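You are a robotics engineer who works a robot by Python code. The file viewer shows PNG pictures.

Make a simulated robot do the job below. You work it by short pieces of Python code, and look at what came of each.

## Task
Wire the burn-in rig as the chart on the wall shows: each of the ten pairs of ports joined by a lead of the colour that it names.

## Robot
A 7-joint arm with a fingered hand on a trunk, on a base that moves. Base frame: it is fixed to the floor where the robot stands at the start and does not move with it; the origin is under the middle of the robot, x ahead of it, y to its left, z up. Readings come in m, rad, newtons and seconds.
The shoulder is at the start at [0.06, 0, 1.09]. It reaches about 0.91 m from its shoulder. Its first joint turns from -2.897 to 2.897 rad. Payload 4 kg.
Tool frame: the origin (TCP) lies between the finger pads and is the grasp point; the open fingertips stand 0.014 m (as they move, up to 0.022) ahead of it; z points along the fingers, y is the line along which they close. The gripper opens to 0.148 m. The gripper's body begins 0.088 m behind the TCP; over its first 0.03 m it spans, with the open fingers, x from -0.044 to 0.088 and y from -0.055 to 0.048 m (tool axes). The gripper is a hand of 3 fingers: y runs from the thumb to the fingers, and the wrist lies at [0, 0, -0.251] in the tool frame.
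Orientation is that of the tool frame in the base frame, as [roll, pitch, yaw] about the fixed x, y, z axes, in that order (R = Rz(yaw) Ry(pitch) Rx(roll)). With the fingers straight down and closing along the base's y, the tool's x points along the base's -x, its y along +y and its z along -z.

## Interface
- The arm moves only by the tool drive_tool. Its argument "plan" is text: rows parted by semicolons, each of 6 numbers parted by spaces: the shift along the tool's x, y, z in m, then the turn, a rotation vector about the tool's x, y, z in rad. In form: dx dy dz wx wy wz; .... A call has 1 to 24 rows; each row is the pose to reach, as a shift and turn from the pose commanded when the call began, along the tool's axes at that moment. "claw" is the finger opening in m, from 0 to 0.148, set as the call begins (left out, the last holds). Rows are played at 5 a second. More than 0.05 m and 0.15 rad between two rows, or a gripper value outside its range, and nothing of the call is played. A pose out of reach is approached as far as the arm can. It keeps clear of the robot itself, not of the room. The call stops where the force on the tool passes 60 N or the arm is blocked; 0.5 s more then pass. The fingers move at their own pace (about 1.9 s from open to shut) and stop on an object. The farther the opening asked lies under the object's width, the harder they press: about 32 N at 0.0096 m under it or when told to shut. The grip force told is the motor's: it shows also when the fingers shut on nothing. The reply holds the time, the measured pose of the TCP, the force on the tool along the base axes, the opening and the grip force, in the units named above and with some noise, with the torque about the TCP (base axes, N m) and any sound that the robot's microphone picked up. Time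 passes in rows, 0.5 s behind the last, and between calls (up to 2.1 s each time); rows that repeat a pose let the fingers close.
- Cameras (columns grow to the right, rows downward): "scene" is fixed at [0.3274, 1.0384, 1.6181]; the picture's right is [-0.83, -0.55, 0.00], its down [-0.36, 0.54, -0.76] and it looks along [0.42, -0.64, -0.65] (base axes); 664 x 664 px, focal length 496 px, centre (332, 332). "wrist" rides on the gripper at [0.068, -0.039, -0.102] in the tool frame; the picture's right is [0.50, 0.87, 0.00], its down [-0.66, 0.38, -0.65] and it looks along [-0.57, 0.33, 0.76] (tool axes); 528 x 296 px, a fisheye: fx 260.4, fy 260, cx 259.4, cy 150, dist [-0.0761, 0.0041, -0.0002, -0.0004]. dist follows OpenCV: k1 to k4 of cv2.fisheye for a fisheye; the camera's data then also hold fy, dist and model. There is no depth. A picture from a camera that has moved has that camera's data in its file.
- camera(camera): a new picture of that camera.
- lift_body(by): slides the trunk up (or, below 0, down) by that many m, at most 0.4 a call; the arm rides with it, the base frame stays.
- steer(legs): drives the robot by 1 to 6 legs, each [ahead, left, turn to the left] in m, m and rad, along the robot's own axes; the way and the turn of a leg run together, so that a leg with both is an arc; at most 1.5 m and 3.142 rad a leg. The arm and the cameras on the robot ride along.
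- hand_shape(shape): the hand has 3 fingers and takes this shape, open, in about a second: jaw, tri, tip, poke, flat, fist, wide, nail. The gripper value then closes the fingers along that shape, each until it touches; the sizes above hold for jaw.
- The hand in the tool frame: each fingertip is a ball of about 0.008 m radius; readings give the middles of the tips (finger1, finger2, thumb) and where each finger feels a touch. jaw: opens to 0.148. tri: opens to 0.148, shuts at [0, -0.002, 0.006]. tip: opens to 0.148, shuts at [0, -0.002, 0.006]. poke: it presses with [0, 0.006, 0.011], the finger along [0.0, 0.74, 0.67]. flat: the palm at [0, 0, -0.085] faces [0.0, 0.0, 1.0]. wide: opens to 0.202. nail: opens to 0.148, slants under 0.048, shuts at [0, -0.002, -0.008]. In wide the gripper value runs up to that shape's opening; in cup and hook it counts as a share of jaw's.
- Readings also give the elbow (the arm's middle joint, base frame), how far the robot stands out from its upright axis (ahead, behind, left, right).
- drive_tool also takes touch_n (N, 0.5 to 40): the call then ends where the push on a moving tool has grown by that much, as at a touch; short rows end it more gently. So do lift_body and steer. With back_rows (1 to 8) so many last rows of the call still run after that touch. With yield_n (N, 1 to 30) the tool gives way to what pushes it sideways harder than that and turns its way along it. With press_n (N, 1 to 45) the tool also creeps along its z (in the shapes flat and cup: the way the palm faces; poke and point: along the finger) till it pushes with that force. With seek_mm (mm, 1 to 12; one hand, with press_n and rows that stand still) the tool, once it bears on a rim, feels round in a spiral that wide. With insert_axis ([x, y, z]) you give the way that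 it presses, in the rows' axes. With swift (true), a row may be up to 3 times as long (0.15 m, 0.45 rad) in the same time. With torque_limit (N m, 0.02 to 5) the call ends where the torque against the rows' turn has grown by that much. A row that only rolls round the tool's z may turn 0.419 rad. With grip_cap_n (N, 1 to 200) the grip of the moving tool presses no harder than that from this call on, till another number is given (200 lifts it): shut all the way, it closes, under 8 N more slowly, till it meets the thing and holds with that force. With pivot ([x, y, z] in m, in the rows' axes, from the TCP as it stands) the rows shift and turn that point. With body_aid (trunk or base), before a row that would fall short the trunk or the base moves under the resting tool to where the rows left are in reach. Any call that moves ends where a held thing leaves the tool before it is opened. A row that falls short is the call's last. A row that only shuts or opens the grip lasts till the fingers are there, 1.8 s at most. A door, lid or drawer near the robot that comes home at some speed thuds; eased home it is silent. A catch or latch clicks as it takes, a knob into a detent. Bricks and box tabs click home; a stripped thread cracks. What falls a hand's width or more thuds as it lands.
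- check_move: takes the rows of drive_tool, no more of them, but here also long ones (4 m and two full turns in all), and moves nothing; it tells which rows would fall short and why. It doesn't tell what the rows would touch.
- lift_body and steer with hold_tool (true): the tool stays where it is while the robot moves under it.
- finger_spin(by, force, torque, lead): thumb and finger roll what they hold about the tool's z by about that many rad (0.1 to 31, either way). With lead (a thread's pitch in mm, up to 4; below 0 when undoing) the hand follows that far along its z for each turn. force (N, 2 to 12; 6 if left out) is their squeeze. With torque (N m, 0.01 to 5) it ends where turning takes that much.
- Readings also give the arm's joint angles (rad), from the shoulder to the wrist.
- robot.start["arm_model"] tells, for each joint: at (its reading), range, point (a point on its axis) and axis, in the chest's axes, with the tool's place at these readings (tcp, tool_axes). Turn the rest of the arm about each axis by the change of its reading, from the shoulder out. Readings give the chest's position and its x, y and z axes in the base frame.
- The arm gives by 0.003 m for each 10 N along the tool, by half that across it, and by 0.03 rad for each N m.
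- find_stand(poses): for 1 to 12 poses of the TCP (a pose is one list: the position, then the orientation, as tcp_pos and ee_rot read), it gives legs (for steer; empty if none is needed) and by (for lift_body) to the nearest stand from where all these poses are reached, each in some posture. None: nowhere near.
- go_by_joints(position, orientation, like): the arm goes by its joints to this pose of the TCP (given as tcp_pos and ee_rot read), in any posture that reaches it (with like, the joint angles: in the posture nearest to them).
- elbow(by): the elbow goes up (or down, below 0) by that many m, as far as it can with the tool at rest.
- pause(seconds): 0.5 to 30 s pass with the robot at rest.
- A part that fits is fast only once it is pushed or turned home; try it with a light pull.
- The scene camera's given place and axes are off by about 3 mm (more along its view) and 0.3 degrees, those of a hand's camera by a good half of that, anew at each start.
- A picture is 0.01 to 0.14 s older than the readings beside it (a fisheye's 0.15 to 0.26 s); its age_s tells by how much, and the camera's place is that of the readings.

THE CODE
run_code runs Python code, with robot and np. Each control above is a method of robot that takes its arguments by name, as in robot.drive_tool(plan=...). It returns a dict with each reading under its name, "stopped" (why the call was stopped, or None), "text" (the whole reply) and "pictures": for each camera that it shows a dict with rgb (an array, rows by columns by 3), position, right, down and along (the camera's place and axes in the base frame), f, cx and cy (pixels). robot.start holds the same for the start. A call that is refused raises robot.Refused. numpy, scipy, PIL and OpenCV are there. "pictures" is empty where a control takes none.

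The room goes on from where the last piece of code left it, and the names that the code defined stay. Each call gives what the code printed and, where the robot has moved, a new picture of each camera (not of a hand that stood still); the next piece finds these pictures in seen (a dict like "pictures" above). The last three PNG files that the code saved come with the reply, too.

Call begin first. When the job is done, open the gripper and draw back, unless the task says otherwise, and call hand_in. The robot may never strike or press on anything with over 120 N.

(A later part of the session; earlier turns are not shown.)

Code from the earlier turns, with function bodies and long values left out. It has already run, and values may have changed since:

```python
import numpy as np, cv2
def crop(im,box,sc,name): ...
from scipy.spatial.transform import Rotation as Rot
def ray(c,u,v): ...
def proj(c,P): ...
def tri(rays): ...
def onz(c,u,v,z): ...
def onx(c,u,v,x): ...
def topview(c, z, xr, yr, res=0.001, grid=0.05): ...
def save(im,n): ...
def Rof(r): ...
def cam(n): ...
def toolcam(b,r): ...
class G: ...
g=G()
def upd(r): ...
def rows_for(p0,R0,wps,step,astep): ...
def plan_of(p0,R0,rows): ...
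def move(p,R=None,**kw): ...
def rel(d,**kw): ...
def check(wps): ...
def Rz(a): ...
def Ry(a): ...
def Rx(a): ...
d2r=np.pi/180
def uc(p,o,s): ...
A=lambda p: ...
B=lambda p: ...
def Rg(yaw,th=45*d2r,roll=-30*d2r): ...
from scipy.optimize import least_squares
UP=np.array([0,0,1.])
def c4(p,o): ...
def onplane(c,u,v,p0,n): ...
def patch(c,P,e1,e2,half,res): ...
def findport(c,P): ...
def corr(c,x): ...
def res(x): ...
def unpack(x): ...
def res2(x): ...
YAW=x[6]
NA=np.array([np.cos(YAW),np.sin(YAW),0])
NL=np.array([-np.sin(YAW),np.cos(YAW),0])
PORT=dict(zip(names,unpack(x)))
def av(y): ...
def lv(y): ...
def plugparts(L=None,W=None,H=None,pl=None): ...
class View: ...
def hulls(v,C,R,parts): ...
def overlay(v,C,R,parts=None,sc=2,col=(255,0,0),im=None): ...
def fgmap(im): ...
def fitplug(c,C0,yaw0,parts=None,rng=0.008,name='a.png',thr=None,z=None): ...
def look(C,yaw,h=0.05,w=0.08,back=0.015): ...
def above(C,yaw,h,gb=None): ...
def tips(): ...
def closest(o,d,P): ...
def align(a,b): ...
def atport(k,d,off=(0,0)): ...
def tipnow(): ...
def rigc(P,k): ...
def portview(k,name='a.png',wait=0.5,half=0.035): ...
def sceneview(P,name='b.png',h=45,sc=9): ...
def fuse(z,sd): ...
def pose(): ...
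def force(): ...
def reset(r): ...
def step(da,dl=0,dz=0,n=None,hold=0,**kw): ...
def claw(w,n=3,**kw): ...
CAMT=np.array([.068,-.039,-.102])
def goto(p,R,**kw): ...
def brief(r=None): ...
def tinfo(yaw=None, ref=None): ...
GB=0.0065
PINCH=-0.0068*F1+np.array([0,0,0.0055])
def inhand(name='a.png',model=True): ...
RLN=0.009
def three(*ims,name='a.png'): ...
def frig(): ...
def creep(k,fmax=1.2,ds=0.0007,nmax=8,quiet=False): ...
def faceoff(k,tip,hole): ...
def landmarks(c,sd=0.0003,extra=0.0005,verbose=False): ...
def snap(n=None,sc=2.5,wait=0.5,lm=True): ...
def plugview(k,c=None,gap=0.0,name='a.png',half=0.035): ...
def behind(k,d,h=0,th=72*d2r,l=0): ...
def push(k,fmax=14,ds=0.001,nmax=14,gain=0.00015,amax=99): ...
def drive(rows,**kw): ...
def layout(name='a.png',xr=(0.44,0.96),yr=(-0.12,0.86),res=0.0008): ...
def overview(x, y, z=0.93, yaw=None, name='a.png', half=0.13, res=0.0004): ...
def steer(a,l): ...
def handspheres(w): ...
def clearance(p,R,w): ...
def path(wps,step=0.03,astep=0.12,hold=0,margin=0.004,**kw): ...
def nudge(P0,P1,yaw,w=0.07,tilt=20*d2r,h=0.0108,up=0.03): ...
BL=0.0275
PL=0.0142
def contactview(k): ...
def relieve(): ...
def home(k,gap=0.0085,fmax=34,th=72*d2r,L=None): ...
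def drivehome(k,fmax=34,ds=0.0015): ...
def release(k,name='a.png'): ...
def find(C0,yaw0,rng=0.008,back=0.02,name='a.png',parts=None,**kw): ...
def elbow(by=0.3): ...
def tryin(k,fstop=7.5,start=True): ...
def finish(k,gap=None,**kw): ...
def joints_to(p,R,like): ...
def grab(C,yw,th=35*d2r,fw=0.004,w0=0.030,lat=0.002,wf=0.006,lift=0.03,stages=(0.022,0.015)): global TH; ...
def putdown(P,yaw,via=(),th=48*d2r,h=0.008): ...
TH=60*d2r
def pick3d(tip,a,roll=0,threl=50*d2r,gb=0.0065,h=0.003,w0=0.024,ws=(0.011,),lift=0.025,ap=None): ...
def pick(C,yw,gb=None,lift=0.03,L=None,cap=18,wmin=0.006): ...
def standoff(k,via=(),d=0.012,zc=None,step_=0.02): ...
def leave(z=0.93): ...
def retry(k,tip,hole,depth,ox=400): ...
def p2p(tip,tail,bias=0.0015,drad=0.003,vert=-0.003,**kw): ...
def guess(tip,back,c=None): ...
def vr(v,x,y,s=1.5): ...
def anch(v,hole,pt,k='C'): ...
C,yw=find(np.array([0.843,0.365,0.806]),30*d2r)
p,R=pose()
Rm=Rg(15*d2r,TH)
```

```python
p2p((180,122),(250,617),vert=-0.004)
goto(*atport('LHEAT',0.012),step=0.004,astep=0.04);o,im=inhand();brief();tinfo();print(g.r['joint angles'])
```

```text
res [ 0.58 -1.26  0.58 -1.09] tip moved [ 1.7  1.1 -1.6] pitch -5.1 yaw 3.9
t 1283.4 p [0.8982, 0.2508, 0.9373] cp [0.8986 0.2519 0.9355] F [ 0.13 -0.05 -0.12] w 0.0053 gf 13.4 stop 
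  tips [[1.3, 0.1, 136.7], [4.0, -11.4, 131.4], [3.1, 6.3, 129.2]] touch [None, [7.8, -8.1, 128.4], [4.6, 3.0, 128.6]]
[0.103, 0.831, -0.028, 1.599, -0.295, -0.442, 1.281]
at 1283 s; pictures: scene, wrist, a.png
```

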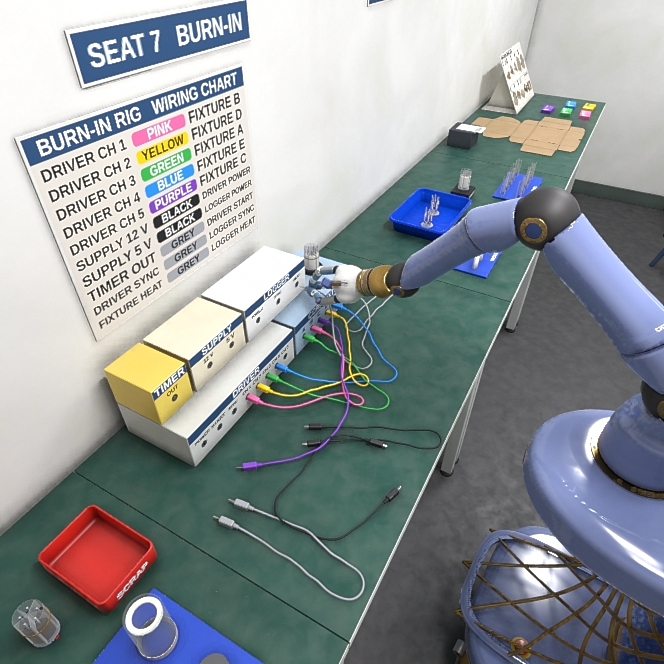

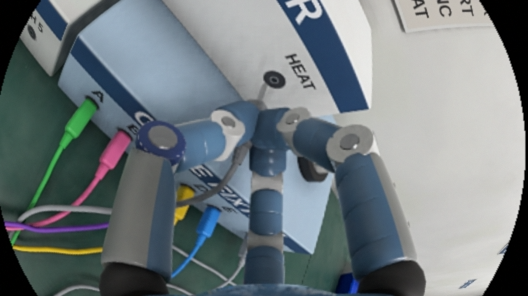

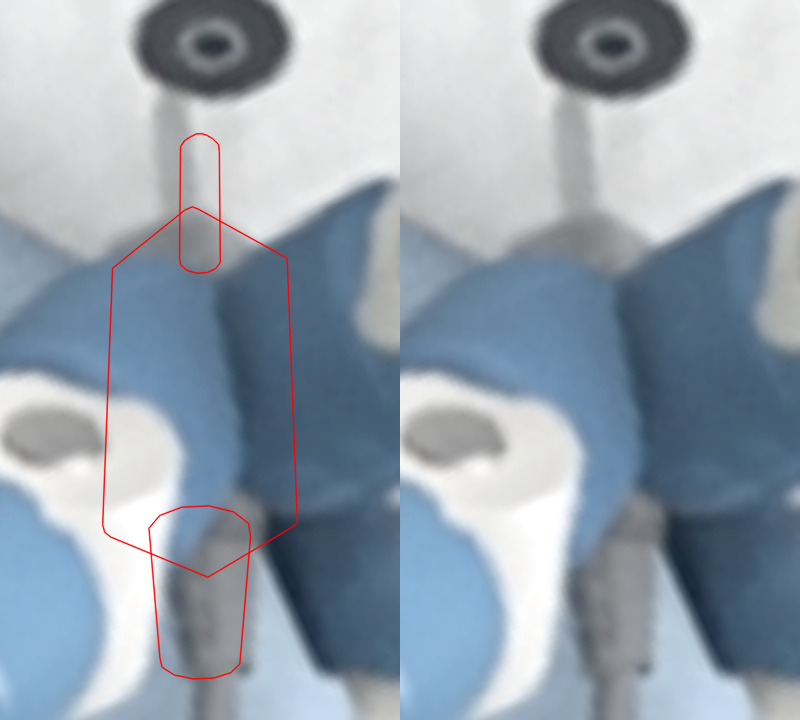

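```python
def p2t(tip,tail,L=None,ox=160,vert=-0.002,apply=True,sv=0.002):
    L=L or BL+PL+RLN;v=g.v;p,R=g.vp
    o,d1=v.ray((tip[0]+ox)/2-.25,(tip[1]+3)/2-.25);_,d2=v.ray((tail[0]+ox)/2-.25,tail[1]/2-.25)
    T=[]
    for i in range(4):
        upd(robot.pause(seconds=0.5));t=g.r['touch'];T.append([t[1],t[2]])
    T=p+np.mean(T,0)@R.T;mid=T.mean(0);LT=(T[1]-T[0]);print('pinch span',np.linalg.norm(LT),'mid',rigc(mid,'LHEAT'));LT/=np.linalg.norm(LT)
    def f(x):
        A=o+d1*x[0];B=o+d2*x[1];a=(A-B)/np.linalg.norm(A-B);Q=A+a*((mid-A)@a);u=np.cross(a,LT)
        return [(np.linalg.norm(A-B)-L)/0.0006,((Q-mid)@LT)/0.0007,((Q-mid)@u-vert)/sv,(a@LT)/0.15]
    best=[]
    for x0 in [(0.15,0.125),(0.14,0.135),(0.13,0.14)]:
        s=least_squares(f,x0);x=s.x;A=o+d1*x[0];B=o+d2*x[1];a=(A-B)/np.linalg.norm(A-B)
        print('res',np.round(s.fun,2),'tip',rigc(A,'LHEAT').round(1),'pitch %.1f yaw %.1f'%(np.arcsin(a[2])/d2r,(np.arctan2(a[1],a[0])-YAW)/d2r),'tip-mid %.4f'%np.linalg.norm(A-mid));best.append((s.cost,A,a))
    return best
b=p2t((169,90),(215,672));tinfo();o,im=inhand()
```

```text
pinch span 0.010946631902096668 mid [-44.7589  -0.4576   4.8636]
res [-0.08  0.58 -1.89 -0.59] tip [-14.4   7.6   3.9] pitch 8.9 yaw 13.4 tip-mid 0.0314
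res [-0.08  0.58 -1.89 -0.59] tip [-14.4   7.6   3.9] pitch 8.9 yaw 13.4 tip-mid 0.0314
res [-0.32  0.52 -1.89  2.74] tip [-27.8  15.9  14.5] pitch 36.4 yaw 47.0 tip-mid 0.0254
  tips [[1.3, 0.1, 136.7], [4.0, -11.4, 131.4], [3.1, 6.3, 129.2]] touch [None, [8.0, -8.0, 128.6], [5.2, 1.6, 128.7]]
at 1286 s; pictures: scene, wrist, a.png
```

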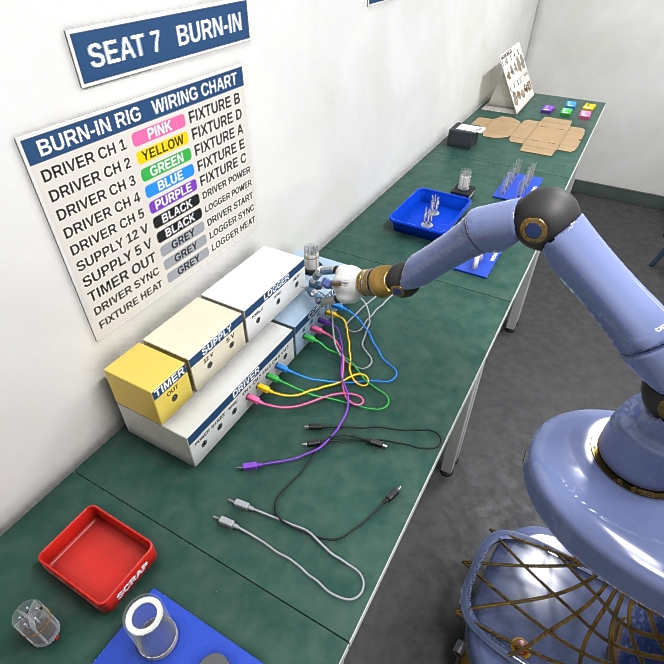

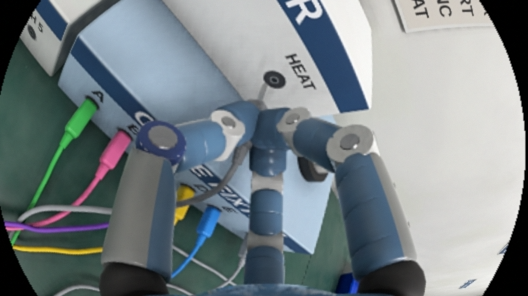

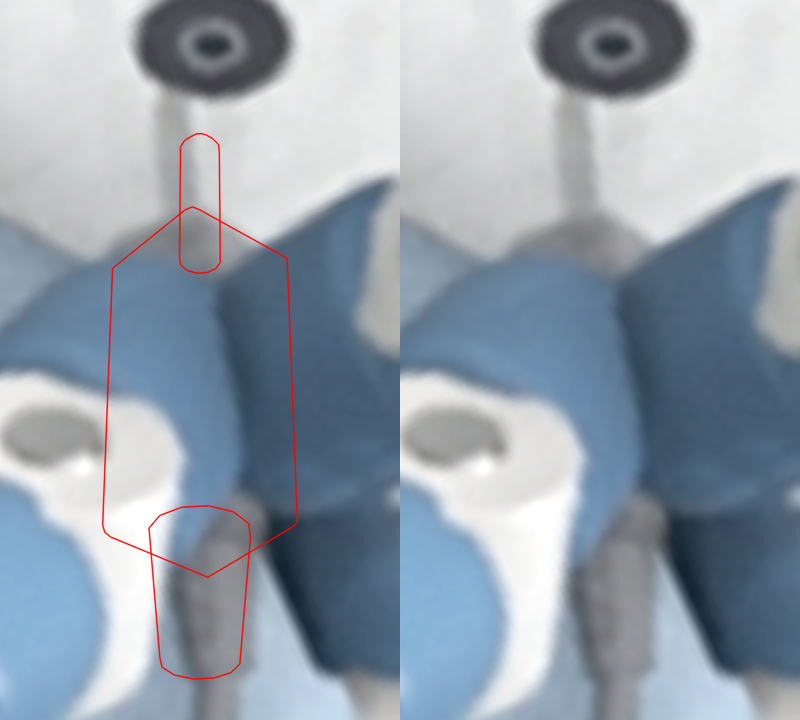

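```python
_,A_,a_=b[0];p,R=pose();dr=A_-(p+R@CAMT);dr/=np.linalg.norm(dr)
g.tip=R.T@(A_+0.003*dr-p);g.ax=R.T@(Rz(YAW+10*d2r)@Ry(-5*d2r)@np.array([1,0,0.]))
goto(*atport('LHEAT',0.014),step=0.003,astep=0.025);o,im=inhand();brief();tinfo();print(g.r['joint angles'])
```

```text
t 1288.9 p [0.8983, 0.2491, 0.938] cp [0.8981 0.2521 0.9369] F [-0.44  0.1   0.14] w 0.0053 gf 12.2 stop 
  tips [[1.4, -0.1, 137.9], [1.5, -11.8, 132.3], [3.6, 5.8, 130.4]] touch [None, [6.2, -8.6, 129.0], [5.7, 0.6, 129.8]]
[-0.119, 0.824, -0.246, 1.552, 0.033, -0.253, 1.232]
at 1289 s; pictures: scene, wrist, a.png
```

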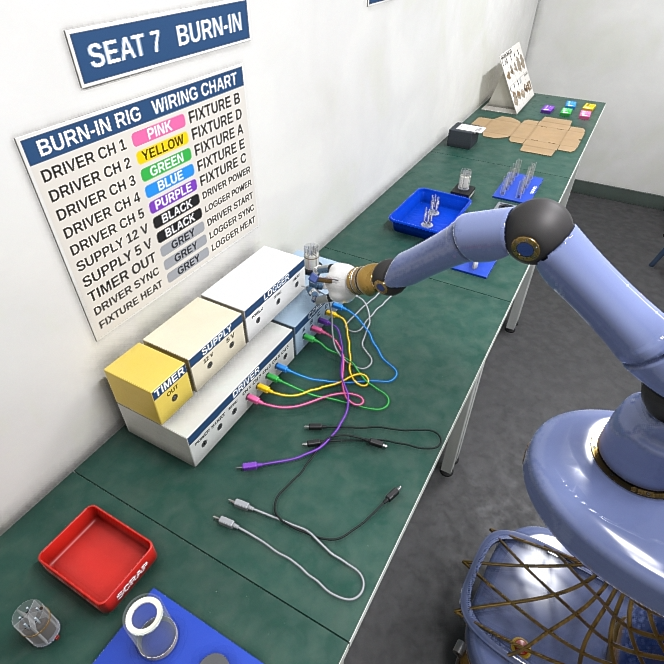

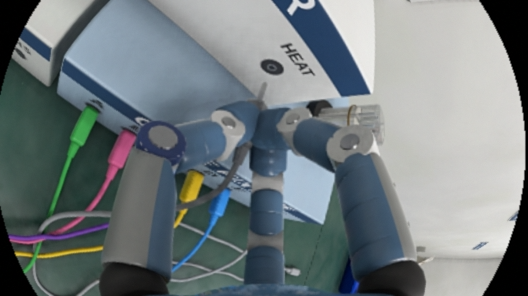

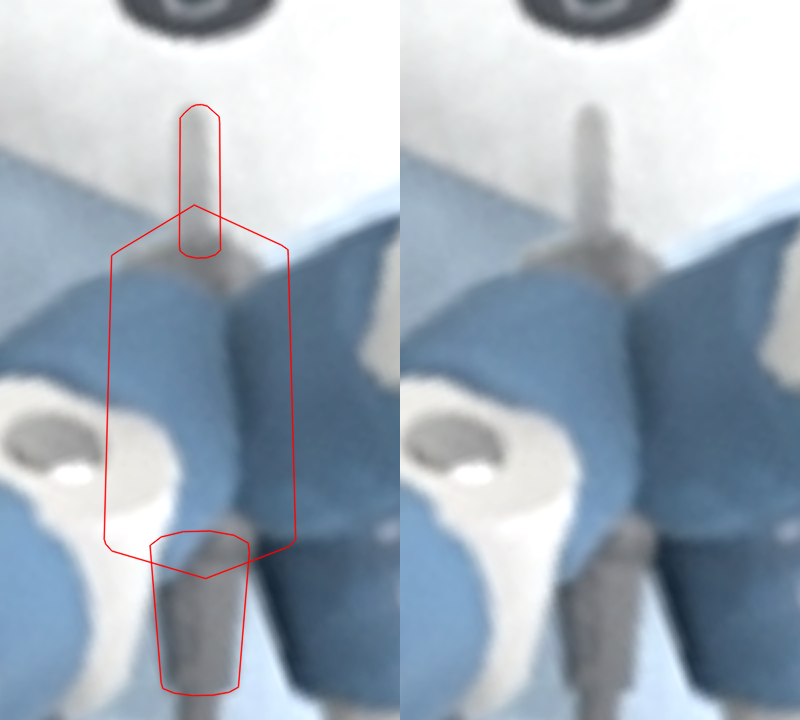

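```python
def settip(tip,ox=160):
    v=g.v;p,R=g.vp;o,d1=v.ray((tip[0]+ox)/2-.25,(tip[1]+3)/2-.25);t=p+R@g.tip
    g.tip=R.T@(o+d1*np.linalg.norm(t-o)-p)
def rayin(k,s0=0.008,smax=0.009,thr=0.9,ds=0.0009):
    _,R=atport(k,0.01);d=R@(g.tip-CAMT);d/=np.linalg.norm(d)
    goto(PORT[k]-s0*d-R@g.tip,R,step=0.002);upd(robot.pause(seconds=1.0));f0=frig();print('ray',(np.array([NA,NL,UP])@d).round(2),'f0',f0.round(1))
    s=-s0
    while s<smax:
        r=step(ds*d@NA,ds*d@NL,ds*d[2],n=1,hold=4);s+=ds;f=frig()-f0;print('%.1f'%(s*1000),f.round(1),end='; ')
        if r['stopped'] or np.linalg.norm(f)>thr: break
    print(r['stopped']);return s,d
settip((193,103))
s,d=rayin('LHEAT');contactview('LHEAT');tinfo()
```

```text
ray [ 0.57 -0.54 -0.62] f0 [-0.1  0.2  0. ]
-7.1 [ 0.1 -0.3 -0.1]; -6.2 [ 0.2 -0.5 -0. ]; -5.3 [-0.2 -0.4  0. ]; -4.4 [ 0.2 -0.2  0. ]; -3.5 [ 0.2 -0.  -0.3]; -2.6 [-0.1 -0.3 -0.2]; -1.7 [ 0.  -0.2 -0.2]; -0.8 [-0.1 -0.1 -0.4]; 0.1 [-0.2  0.3 -0.4]; 1.0 [ 0.2 -0.  -0.1]; 1.9 [ 0.1  0.  -0.2]; 2.8 [-0.6  0.3 -0.1]; 3.7 [-0.1  0.2  0.2]; 4.6 [-0.8 -0.2 -0.2]; 5.5 [-1.5  0.7  0.2]; None
tip in port frame (a,l,z) mm [ 2.3745 -3.458  -2.2571] F [-1.54  1.06  0.22]
  tips [[1.4, -0.1, 135.6], [2.3, -11.7, 130.4], [3.6, 5.8, 128.1]] touch [None, [5.5, -8.4, 128.0], [6.0, 2.6, 127.4]]
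at 1309 s; pictures: scene, wrist, a.png
```

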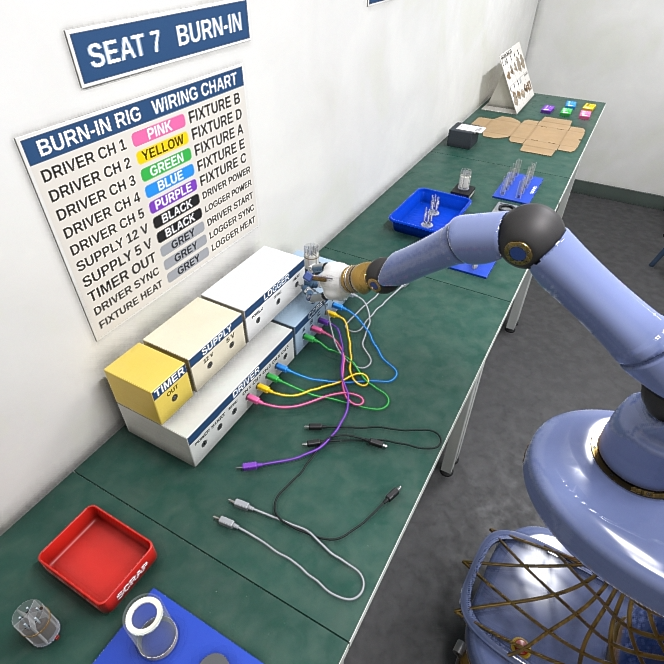

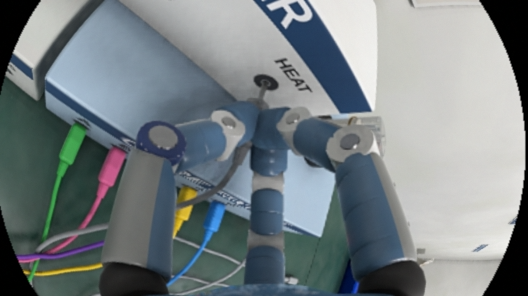

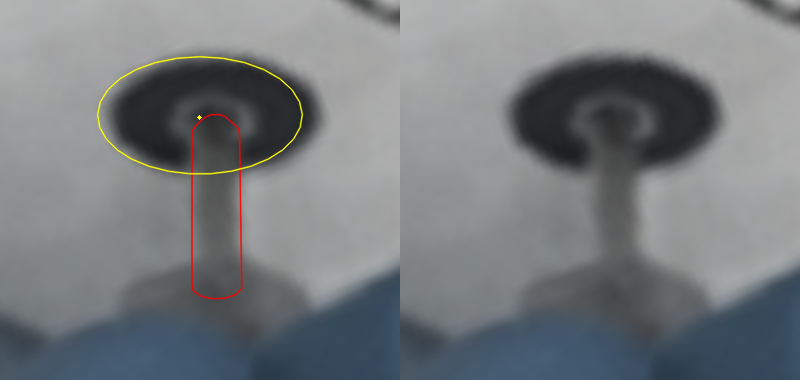

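```python
p,R=pose();g.tip=R.T@(PORT['LHEAT']+0.0008*NA-p)
step(0,0.0003,0.0002,n=1,hold=2)
st,depth=tryin('LHEAT',fstop=5,start=False);print(st,depth);contactview('LHEAT');tinfo();brief()
```

```text
0.8 [-2.4 -0.4  0.2]; 1.3 [-3.8 -1.2 -0. ]; 1.8 [-5.2 -0.9  0.2]; 
tip [3.6644 0.1679 0.2283]
stuck 1.7542673762234284
tip in port frame (a,l,z) mm [3.6644 0.1679 0.2283] F [-5.34 -1.18 -0.28]
  tips [[1.4, -0.1, 135.8], [1.7, -11.3, 133.4], [2.5, 6.0, 130.3]] touch [None, [5.7, -9.1, 128.3], [4.6, 1.5, 130.0]]
t 1312.4 p [0.9163, 0.2501, 0.9345] cp [0.9168 0.2499 0.9347] F [-5.34 -1.18 -0.28] w 0.0061 gf 18.0 stop
at 1312 s; pictures: scene, wrist, a.png
```

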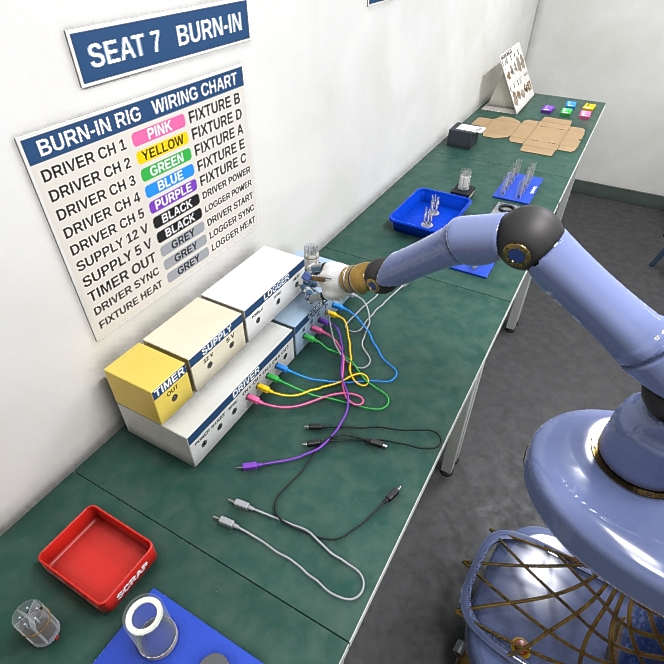

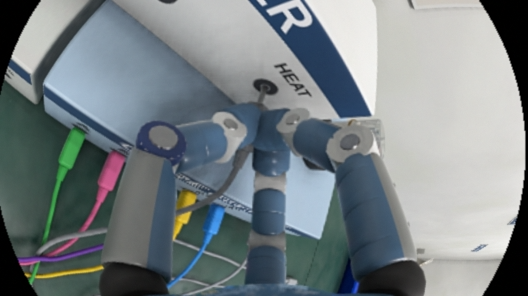

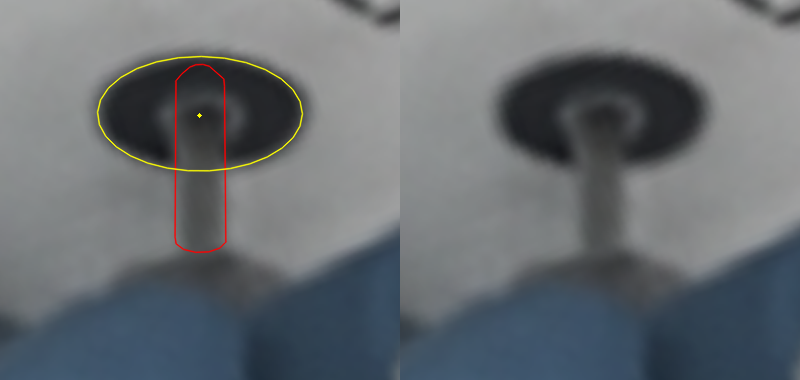

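```python
def pivot(k,dyaw,dpitch=0,n=4,hold=3):
    p,R=pose();P=PORT[k]+0.001*NA;rows=[]
    for i in range(1,n+1):
        Q=Rot.from_rotvec((UP*dyaw-NL*dpitch)*i/n).as_matrix();rows.append((P+Q@(p-P),Q@R))
    return drive(rows+[rows[-1]]*hold)
step(-0.0006,n=1,hold=2);print(frig().round(1))
for i in range(3):
    pivot('LHEAT',-2.7*d2r,-0.8*d2r);print(frig().round(1),g.r['width'],end='');tinfo()
step(0,-0.0003,-0.0003,n=1,hold=3);print(frig().round(1))
contactview('LHEAT');print(g.r['joint angles'])
```

```text
[-3.9 -0.2 -0.2]
[-0.  -0.2  1.2] 0.0015  tips [[7.4, -0.3, 137.9], [4.1, -9.0, 129.0], [4.8, 9.3, 127.5]] touch []
[ 0.  -0.3 -0.6] 0.0004  tips [[6.2, 0.7, 138.3], [2.1, -6.6, 130.8], [4.1, 4.7, 130.8]] touch []
[ 0.  0. -0.] 0.0004  tips [[6.3, 0.4, 138.7], [1.7, -6.7, 131.2], [4.2, 4.5, 131.2]] touch []
[-0.3  0.3  0.1]
tip in port frame (a,l,z) mm [ 3.6593  0.5052 -0.2699] F [ 0.14 -0.13  0.25]
[-0.302, 0.927, -0.483, 1.41, 0.253, -0.094, 1.26]
at 1319 s; pictures: scene, wrist, a.png
```

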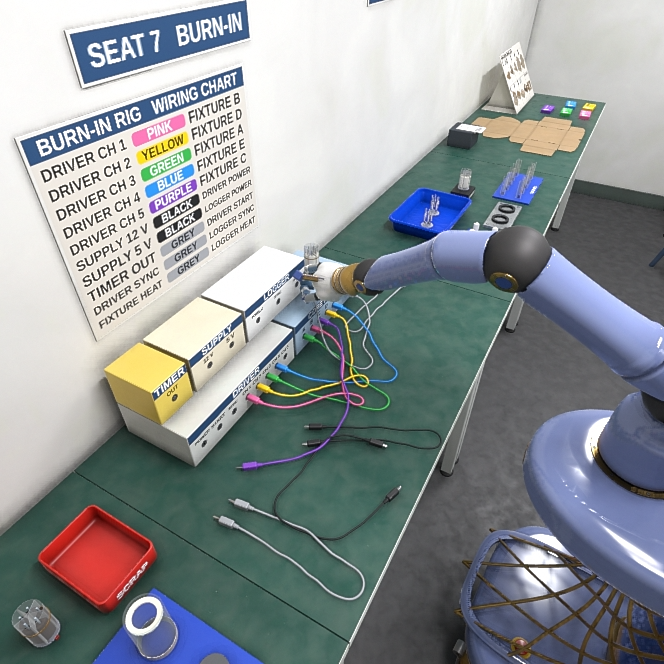

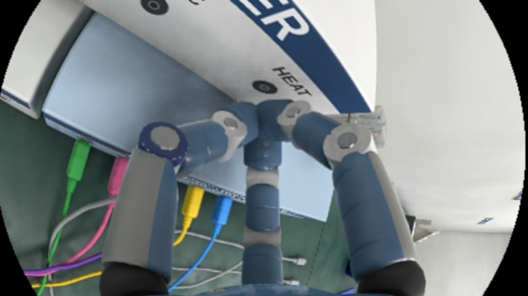

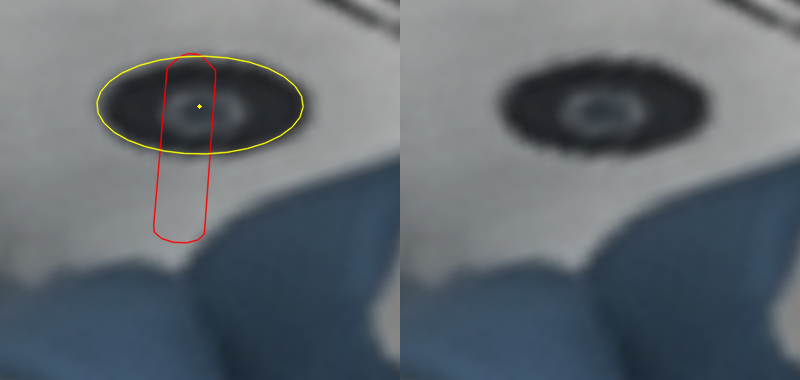

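```python
print(g.r.get('heard'))
p,R=pose();path([(p-0.03*NA+0.015*UP,R),(p-0.075*NA+0.02*UP,Rg(YAW,58*d2r))],claw=0.06,grip_cap_n=200)
c1=snap(wait=0.7);print(g.r['joint angles'])
v=View(c1,np.array([0.87,0.245,0.84]),0.09,400,up=NA);save(cv2.resize(v.im,None,fx=2,fy=2,interpolation=cv2.INTER_CUBIC),'a.png')
sceneview(np.array([0.85,0.25,0.85]),h=60,sc=7)
```

```text
None
[0.323, 0.663, 0.206, 1.768, -0.45, -0.288, 1.251]
at 1321 s; pictures: scene, wrist, a.png, b.png
```

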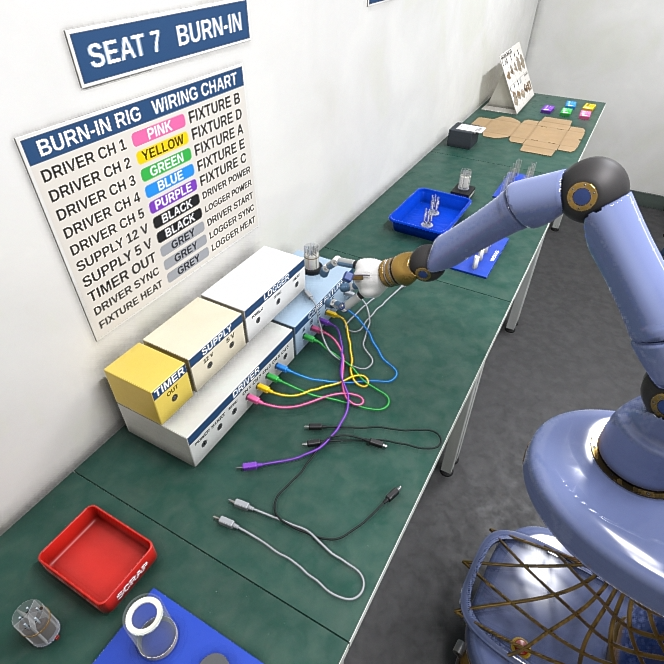

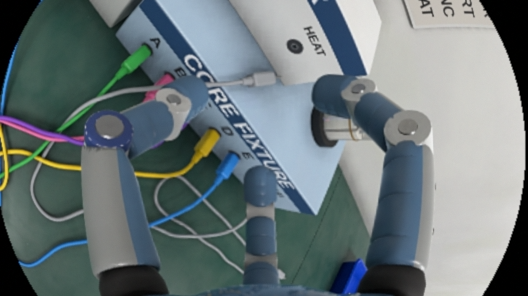

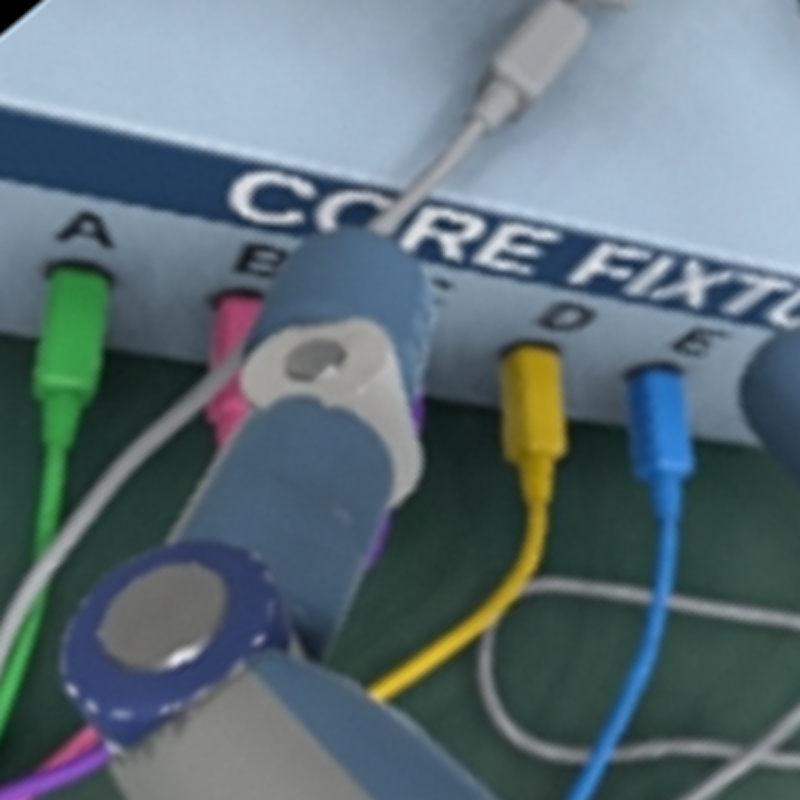

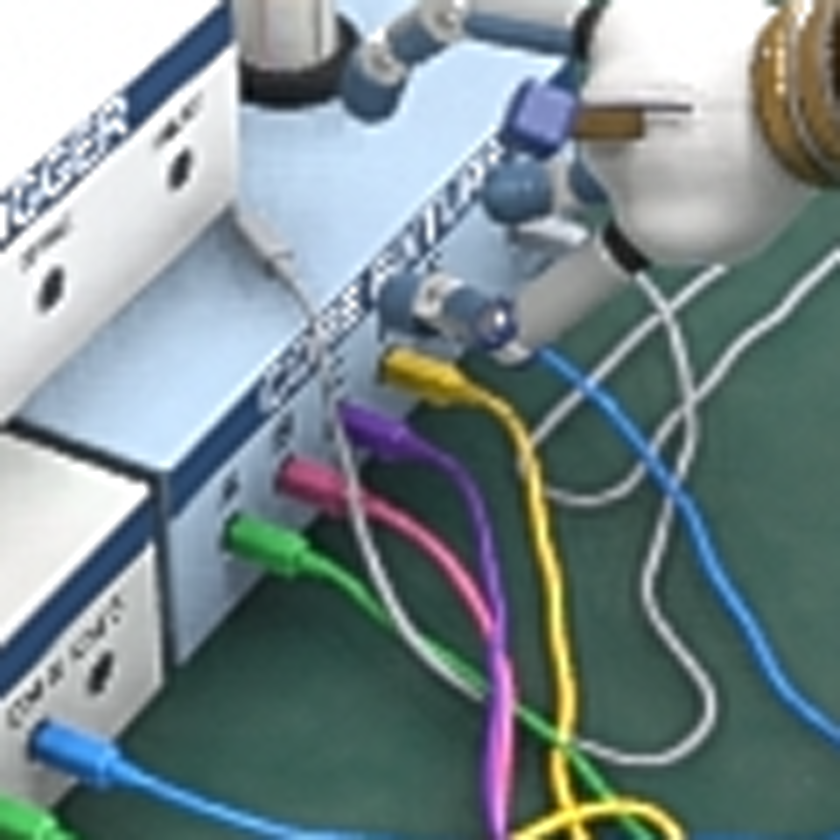

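```python
Rl=Rg(YAW-15*d2r,55*d2r,25*d2r);pc=np.array([0.86,0.215,1.075]);p3=pc-Rl@CAMT;print(p3)
path([(pose()[0]+[0,0,0.015],None),(p3,Rl)],claw=0.07);c2=snap(wait=0.7);print(g.r['joint angles'])
Pc=np.array([0.93,0.232,0.888])
v1=View(c1,Pc,0.04,400,up=av(-25*d2r));v2=View(c2,Pc,0.04,400,up=av(-25*d2r))
save(np.hstack([cv2.resize(x.im,None,fx=1.5,fy=1.5,interpolation=cv2.INTER_CUBIC) for x in(v1,v2)]),'a.png')
```

```text
[0.8968 0.2013 0.9525]
[0.117, 0.787, -0.028, 1.47, 0.361, -0.08, 1.695]
at 1324 s; pictures: scene, wrist, a.png
```

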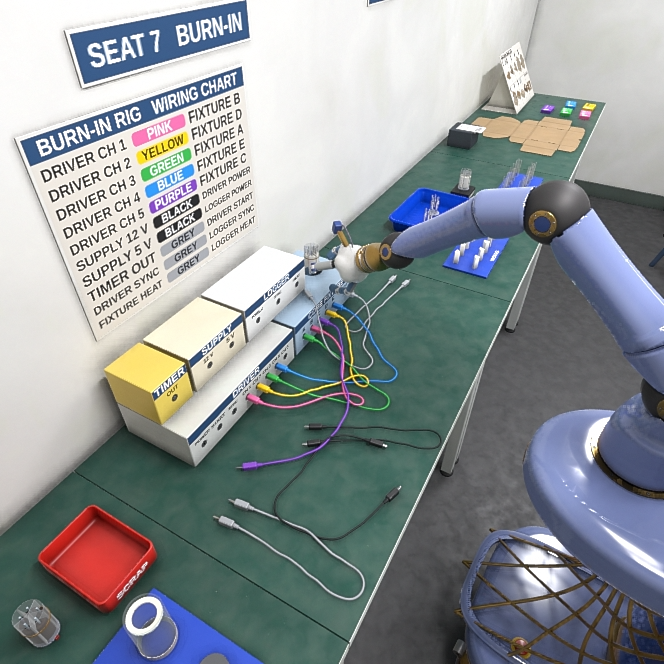

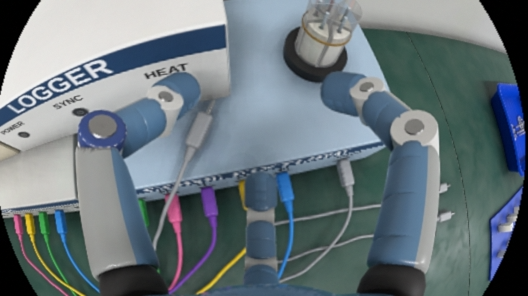

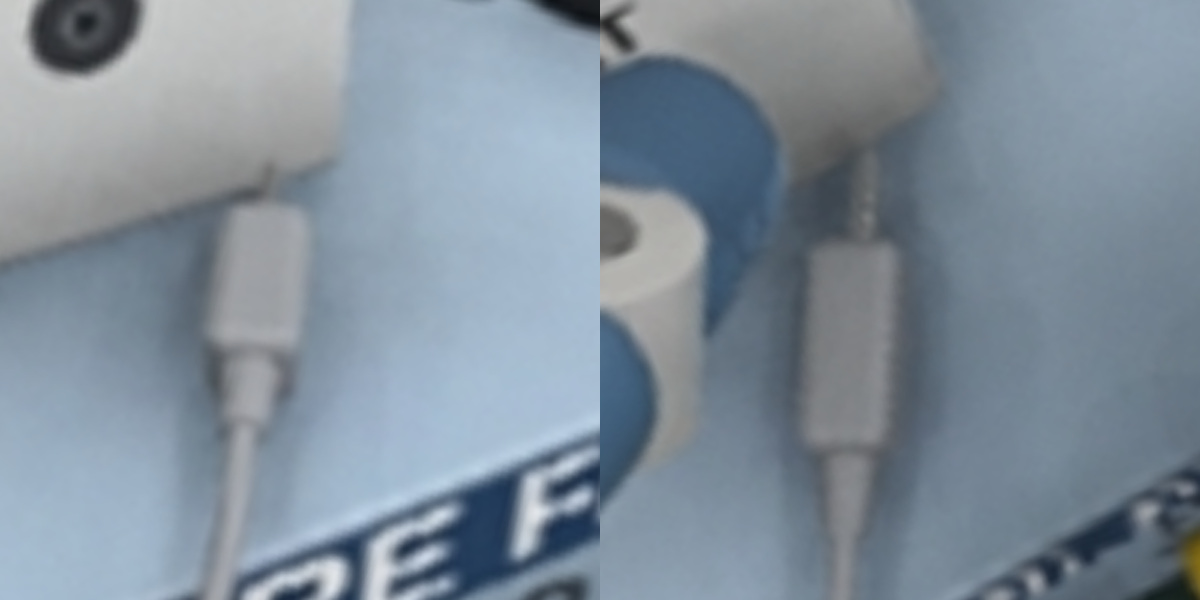

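```python
for nm,a,b_ in [('tip',(270,163),(268,150)),('tail',(246,420),(245,533)),('front top',(268,208),(254,245)),('rear top',(252,340),(247,443))]:
    T,er=tri([vr(v1,*a),vr(v2,*b_)]);print(nm,T,np.array(er)*1000,T@NA)
def onzv(v,x,y,z):
    o,d=vr(v,x,y);return o+d*(z-o[2])/d[2]
for v,(f_,r_) in [(v1,((268,208),(252,340))),(v2,((254,245),(247,443)))]:
    F_=onzv(v,*f_,0.8915);B_=onzv(v,*r_,0.8915);print((F_+B_)/2,np.linalg.norm(F_-B_),np.arctan2(*(F_-B_)[1::-1])/d2r)
```

```text
tip [0.9486 0.2271 0.8959] [1.0294 1.0294] 0.9627429081082037
tail [0.9037 0.2506 0.8962] [0.8214 0.8214] 0.9197038281061036
front top [0.9357 0.2337 0.8995] [0.6726 0.6726] 0.9503216905861709
rear top [0.9132 0.2455 0.8989] [1.0582 1.0582] 0.9287834744825942
[0.9336 0.2362 0.8915] 0.027346681975007246 -28.477903115352294
[0.9266 0.2399 0.8915] 0.026736663086922078 -26.485505352130044
at 1324 s; pictures: none, as the robot has not moved
```

```python
T,er=tri([vr(v1,335,160),vr(v2,343,93)]);print(T,er,T@NA,T@NL)
S=cam('scene')
for nm,P in [('low 0.89',0.905*NA+0.658*NL+0.89*UP),('low 0.88',0.905*NA+0.658*NL+0.88*UP),('up .98',0.964*NA+0.658*NL+0.98*UP)]: print(nm,proj(S,P))
im=cv2.resize(S['rgb'][330:480,90:240],None,fx=5,fy=5,interpolation=cv2.INTER_CUBIC)
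for P,col in [(0.905*NA+0.658*NL+0.89*UP,(255,0,0)),(0.905*NA+0.658*NL+0.88*UP,(0,255,0)),(0.964*NA+0.658*NL+0.98*UP,(255,0,0)),(0.964*NA+0.658*NL+0.968*UP,(0,255,0)),(0.905*NA+0.658*NL+0.8*UP,(0,0,255))]:
    u=(proj(S,P)-[90,330]+.5)*5;cv2.circle(im,(int(u[0]),int(u[1])),3,col,-1)
save(im,'b.png')
```

```text
[0.9537 0.2146 0.8896] [0.0007415069953923553, 0.0007415069953922572] 0.9669035943038576 0.14388552600970864
low 0.89 [184.2675 440.7582]
low 0.88 [185.3315 444.1736]
up .98 [148.1678 394.9087]
at 1324 s; pictures: b.png
```

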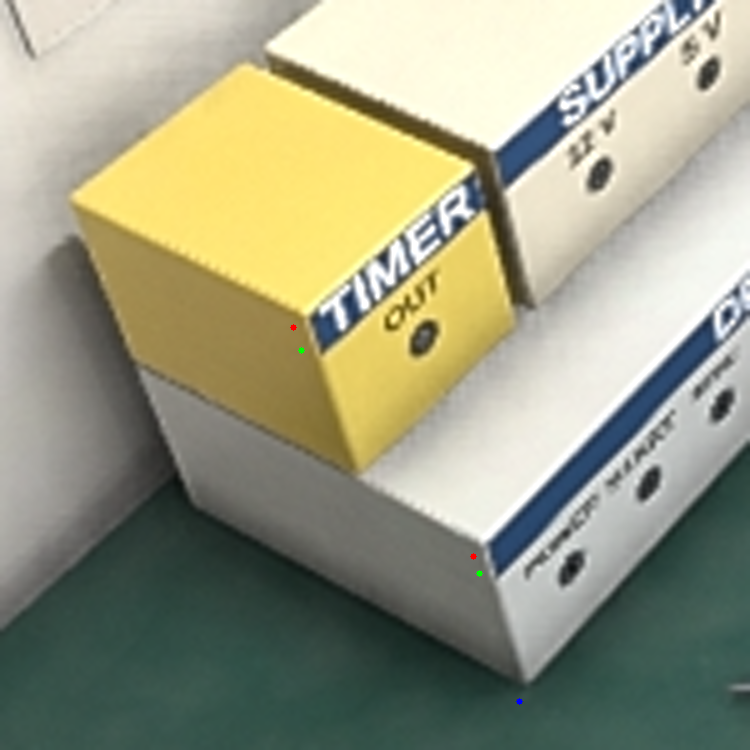

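```python
def clearance(p,R,w):
    S=handspheres(w);P=p+S[:,:3]@R.T;Q=np.c_[P@NA,P@NL,P[:,2]]
    out={'bench':(Q[:,2]-0.80-S[:,3]).min()}
    for nm,lo,hi in [('low',(0.905,-0.008,0.7),(1.09,0.658,0.890)),('up',(0.964,0.14,0.7),(1.09,0.658,0.982)),('valve',(0.97,0.06,0.7),(1.05,0.135,0.97)),('wall',(1.11,-5,0),(2,5,3)),('scrap',(0.80,0.78,0.7),(1.02,1.0,0.85))]:
        d=np.linalg.norm(np.maximum(np.maximum(np.array(lo)-Q,Q-np.array(hi)),0),axis=1)-S[:,3];out[nm]=d.min()
    return out
p,R=pose();move(p-0.05*NA,R,claw=0.05)
r=robot.lift_body(by=0.09);reset(r);print(r['stopped'],r['tcp_pos'],r.get('chest'))
ZT=0.89
C=np.array([0.9240,0.2400,0.896]);yw=-27.6*d2r
R=Rg(yw,TH);joints_to(np.array([0.85,0.28,1.0]),R,[0.1,0.8,0,1.8,0.8,-0.7,0.4])
c3=look(C,yw,h=0.04,w=0.06,back=0.02);print(g.r['joint angles'])
v3=View(c3,C,0.045,360,up=av(yw));save(overlay(v3,C,Rz(yw))[60:660,110:610],'a.png')
```

```text
None [0.8469, 0.1971, 1.0452] None
joints [-0.042, 0.822, 0.134, 1.656, 1.101, -0.663, 0.293] elbow [0.4344, 0.3297, 1.3563] None
[-0.005, 1.047, 0.098, 1.374, 1.087, -0.581, 0.248]
at 1331 s; pictures: scene, wrist, a.png
```

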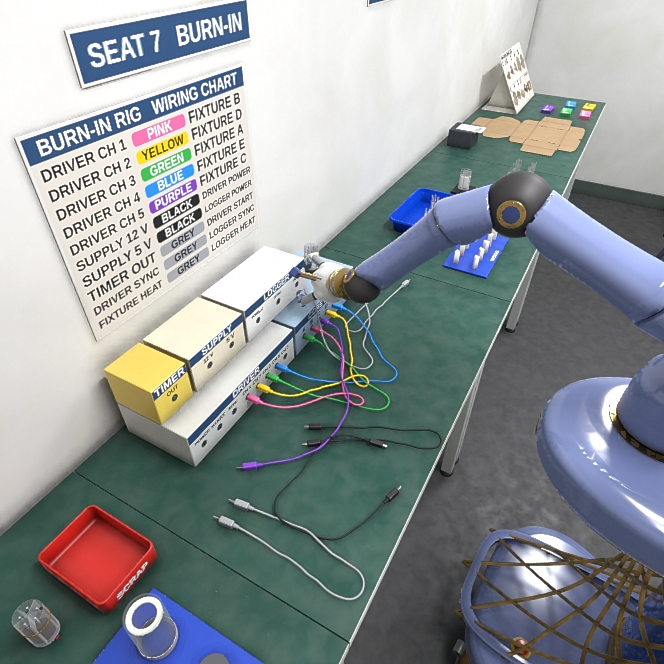

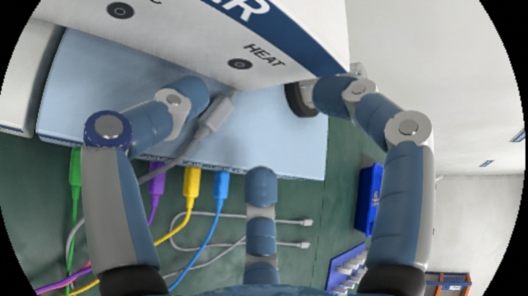

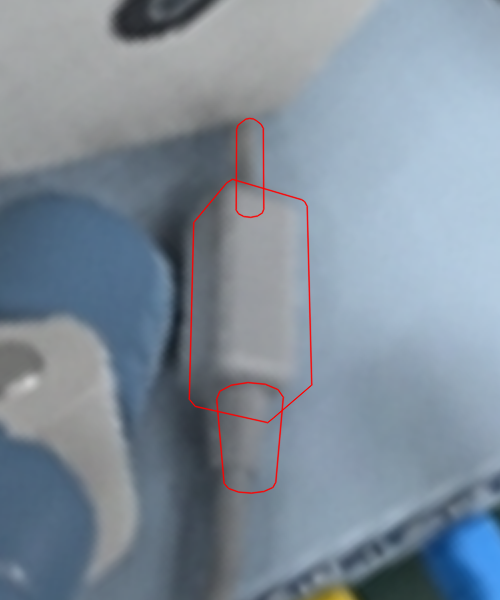

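```python
def pick2(C,yw,gb=None,lift=0.03,L=None,pl=None,cap=18,w0=0.026,wmin=0.0115,stages=(0.021,0.015,0.011)):
    g.yaw=yw;gb=gb or GB
    goto(*above(C,yw,0.022,gb),claw=w0,step=0.012,grip_cap_n=200);claw(w0,2);snap()
    goto(*above(C,yw,0.009,gb),step=0.005,margin=None)
    r=move(*above(C,yw,-0.004,gb),step=0.001,touch_n=2.5,margin=None);z0=g.cp[2]
    print('z0 %.1f'%((z0-above(C,yw,0,gb)[0][2])*1000),r['stopped'] is not None,end='');tinfo()
    for w,dz in zip(stages,(-0.001,-0.002,-0.001)):
        step(0,0,dz,n=3,hold=2,claw=w);print('F',force().round(1),'w',g.r['width'],end='');tinfo()
    claw(0.0,7,grip_cap_n=cap);print('F',force().round(1),'w',g.r['width'],'gf',g.r['finger_force'],end='');tinfo()
    p,R=pose();p[2]=z0-0.002
    g.tip=R.T@(C+av(yw)*((L or BL)/2+(pl or PL))-p);g.ax=R.T@av(yw);g.rad=np.linalg.norm(g.tip-PINCH)
    if g.r['width']<wmin: print('POOR HOLD');return False
    r=step(0,0,lift,n=8);brief();tinfo()
    return not r['stopped'] and r['width']>wmin-0.001
C=C+0.001*lv(yw);yw=-29.5*d2r
ok=pick2(C,yw,lift=0.025);print(ok);o,im=inhand()
```

```text
Traceback (most recent call last):
  File "code139", line 3, in pick2
    goto(*above(C,yw,0.022,gb),claw=w0,step=0.012,grip_cap_n=200);claw(w0,2);snap()
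    ~~~~^^^^^^^^^^^^^^^^^^^^^^^^^^^^^^^^^^^^^^^^^^^^^^^^^^^^^^^^^
  File "code31", line 52, in goto
    r=move(p,R,**kw)
  File "code7", line 35, in move
    def move(p,R=None,**kw): return path([(p,R)],**kw)
                                    ~~~~^^^^^^^^^^^^^^
  File "code52", line 26, in path
    if d<min(margin,c0[k]-0.0015): raise Exception('clearance %s %.4f at %s w %.3f'%(k,d,p,w))
                                   ^^^^^^^^^^^^^^^^^^^^^^^^^^^^^^^^^^^^^^^^^^^^^^^^^^^^^^^^^^^
Exception: clearance up 0.0022 at [0.9176 0.2448 0.9286] w 0.060
at 1331 s; pictures: none, as the robot has not moved
```

```python
claw(0.026,4)
ok=pick2(C,yw,lift=0.025);print(ok);o,im=inhand()
```

```text
STOPPED stopped in row 9: the force on the tool changed by as much as was aske
z0 4.8 True  tips [[15.2, -0.6, 36.7], [0.2, -18.3, 10.3], [0.3, 16.5, 9.5]] touch [None, [1.1, -21.4, 1.6], [4.9, 16.5, 0.9]]
F [0.4 0.  0.8] w 0.0203  tips [[14.2, -0.1, 33.1], [-0.2, -17.0, 9.9], [1.2, 17.3, 10.4]] touch [None, [1.7, -19.1, 1.4], None]
F [-0.5 -0.1  0.7] w 0.0163  tips [[4.4, 0.0, 22.0], [0.7, -11.6, 10.5], [0.2, 12.2, 9.2]] touch [None, [-0.2, -5.2, 10.3], [1.0, 6.7, 9.3]]
F [-0.2 -0.2  0.2] w 0.0136  tips [[2.4, -0.1, 19.9], [1.2, -11.9, 8.6], [0.3, 12.2, 8.1]] touch [None, [1.3, -6.0, 9.0], [1.5, 6.9, 8.2]]
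F [-0.4 -0.   1. ] w 0.0124 gf 12.9  tips [[0.7, 0.5, 18.0], [1.2, -11.9, 8.6], [1.0, 11.7, 9.0]] touch [[4.1, -0.6, 11.3], [1.2, -5.5, 9.4], [1.1, 6.1, 10.3]]
t 1346.3 p [0.9166, 0.2456, 0.9338] cp [0.9174 0.2456 0.9324] F [-0.6  0.2 -0.6] w 0.0117 gf 14.7 stop 
  tips [[0.7, 0.5, 43.5], [1.5, -10.0, 34.0], [1.0, 11.7, 34.5]] touch [[5.0, -1.4, 36.1], [2.0, -5.5, 34.5], [1.4, 6.8, 34.7]]
True
at 1347 s; pictures: scene, wrist, a.png
```

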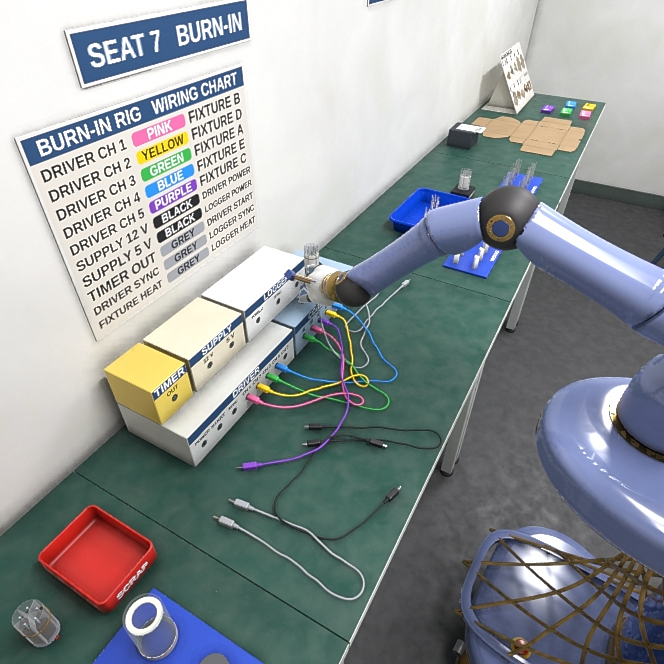

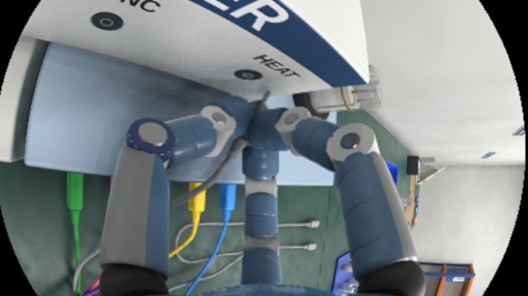

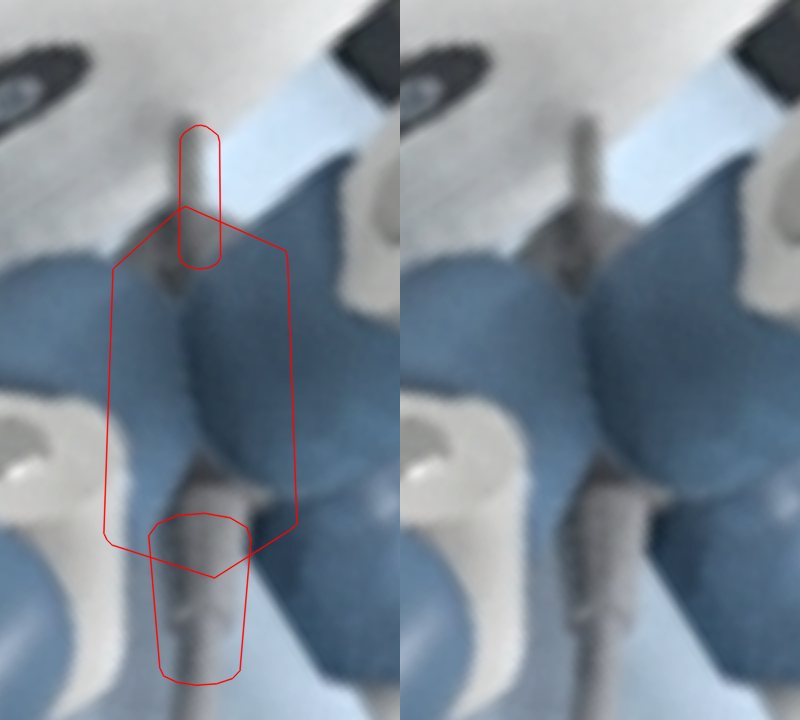

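```python
def deepen(w=0.0145,fz=3.0,nmax=6):
    claw(w,4,grip_cap_n=200)
    for i in range(nmax):
        if force()[2]>fz: break
        step(0,0,-0.0007,n=1,hold=3)
    print('deep F',force().round(1),'w',g.r['width'],end='');tinfo()
p,R=pose()
move(p-0.021*UP,R,step=0.004,margin=None);r=move(p-0.027*UP,R,step=0.001,touch_n=1.5,margin=None);brief();tinfo()
claw(0.017,4,grip_cap_n=200);tinfo()
deepen(0.0135)
step(0,0,-0.0007,n=1,hold=3,claw=0.0105);print('F',force().round(1),'w',g.r['width'],end='');tinfo()
claw(0.0,7,grip_cap_n=18);print('F',force().round(1),'w',g.r['width'],'gf',g.r['finger_force'],end='');tinfo()
step(0,0,0.027,n=8);brief();tinfo();o,im=inhand()
```

```text
STOPPED stopped in row 5: the force on the tool changed by as much as was aske
t 1350.0 p [0.9172, 0.2465, 0.9081] cp [0.9171 0.2452 0.9081] F [-0.4  0.1  0.6] w 0.012 gf 13.0 stop stopped in row 5: the force on the tool changed by as much a
  tips [[0.8, 1.8, 19.5], [1.4, -10.0, 9.7], [1.0, 11.7, 10.2]] touch [[5.1, -2.1, 11.6], [2.0, -6.1, 10.6], [1.4, 7.7, 9.8]]
  tips [[1.8, 1.0, 21.4], [0.7, -13.6, 9.1], [1.1, 12.9, 9.3]] touch [None, [0.6, -5.4, 9.1], [3.1, 8.3, 4.7]]
deep F [0.3 0.8 3.5] w 0.0136  tips [[9.3, -0.6, 23.0], [2.2, -12.9, 7.4], [1.1, 11.8, 7.3]] touch [None, [2.6, -6.3, 7.3], [5.1, 9.6, 2.7]]
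F [-0.4  0.1  2.3] w 0.0102  tips [[6.9, -0.1, 20.6], [3.5, -11.8, 8.2], [2.1, 10.9, 7.0]] touch [None, [2.6, -6.9, 8.8], [3.8, 6.8, 3.9]]
F [ 0.3 -0.2  2.9] w 0.0109 gf 17.9  tips [[2.8, 0.3, 16.8], [1.9, -12.3, 9.0], [1.3, 10.5, 7.4]] touch [[7.8, -1.1, 10.9], [1.4, -6.7, 8.4], [1.5, 5.8, 9.1]]
t 1362.1 p [0.9184, 0.2459, 0.9332] cp [0.917  0.2457 0.933 ] F [-0.1  0.  -0.2] w 0.011 gf 13.0 stop 
  tips [[2.1, -0.3, 44.1], [1.1, -12.4, 35.4], [1.3, 11.1, 34.6]] touch [[4.8, -0.2, 36.5], [1.6, -5.4, 35.5], [0.8, 6.1, 34.9]]
at 1363 s; pictures: scene, wrist, a.png
```

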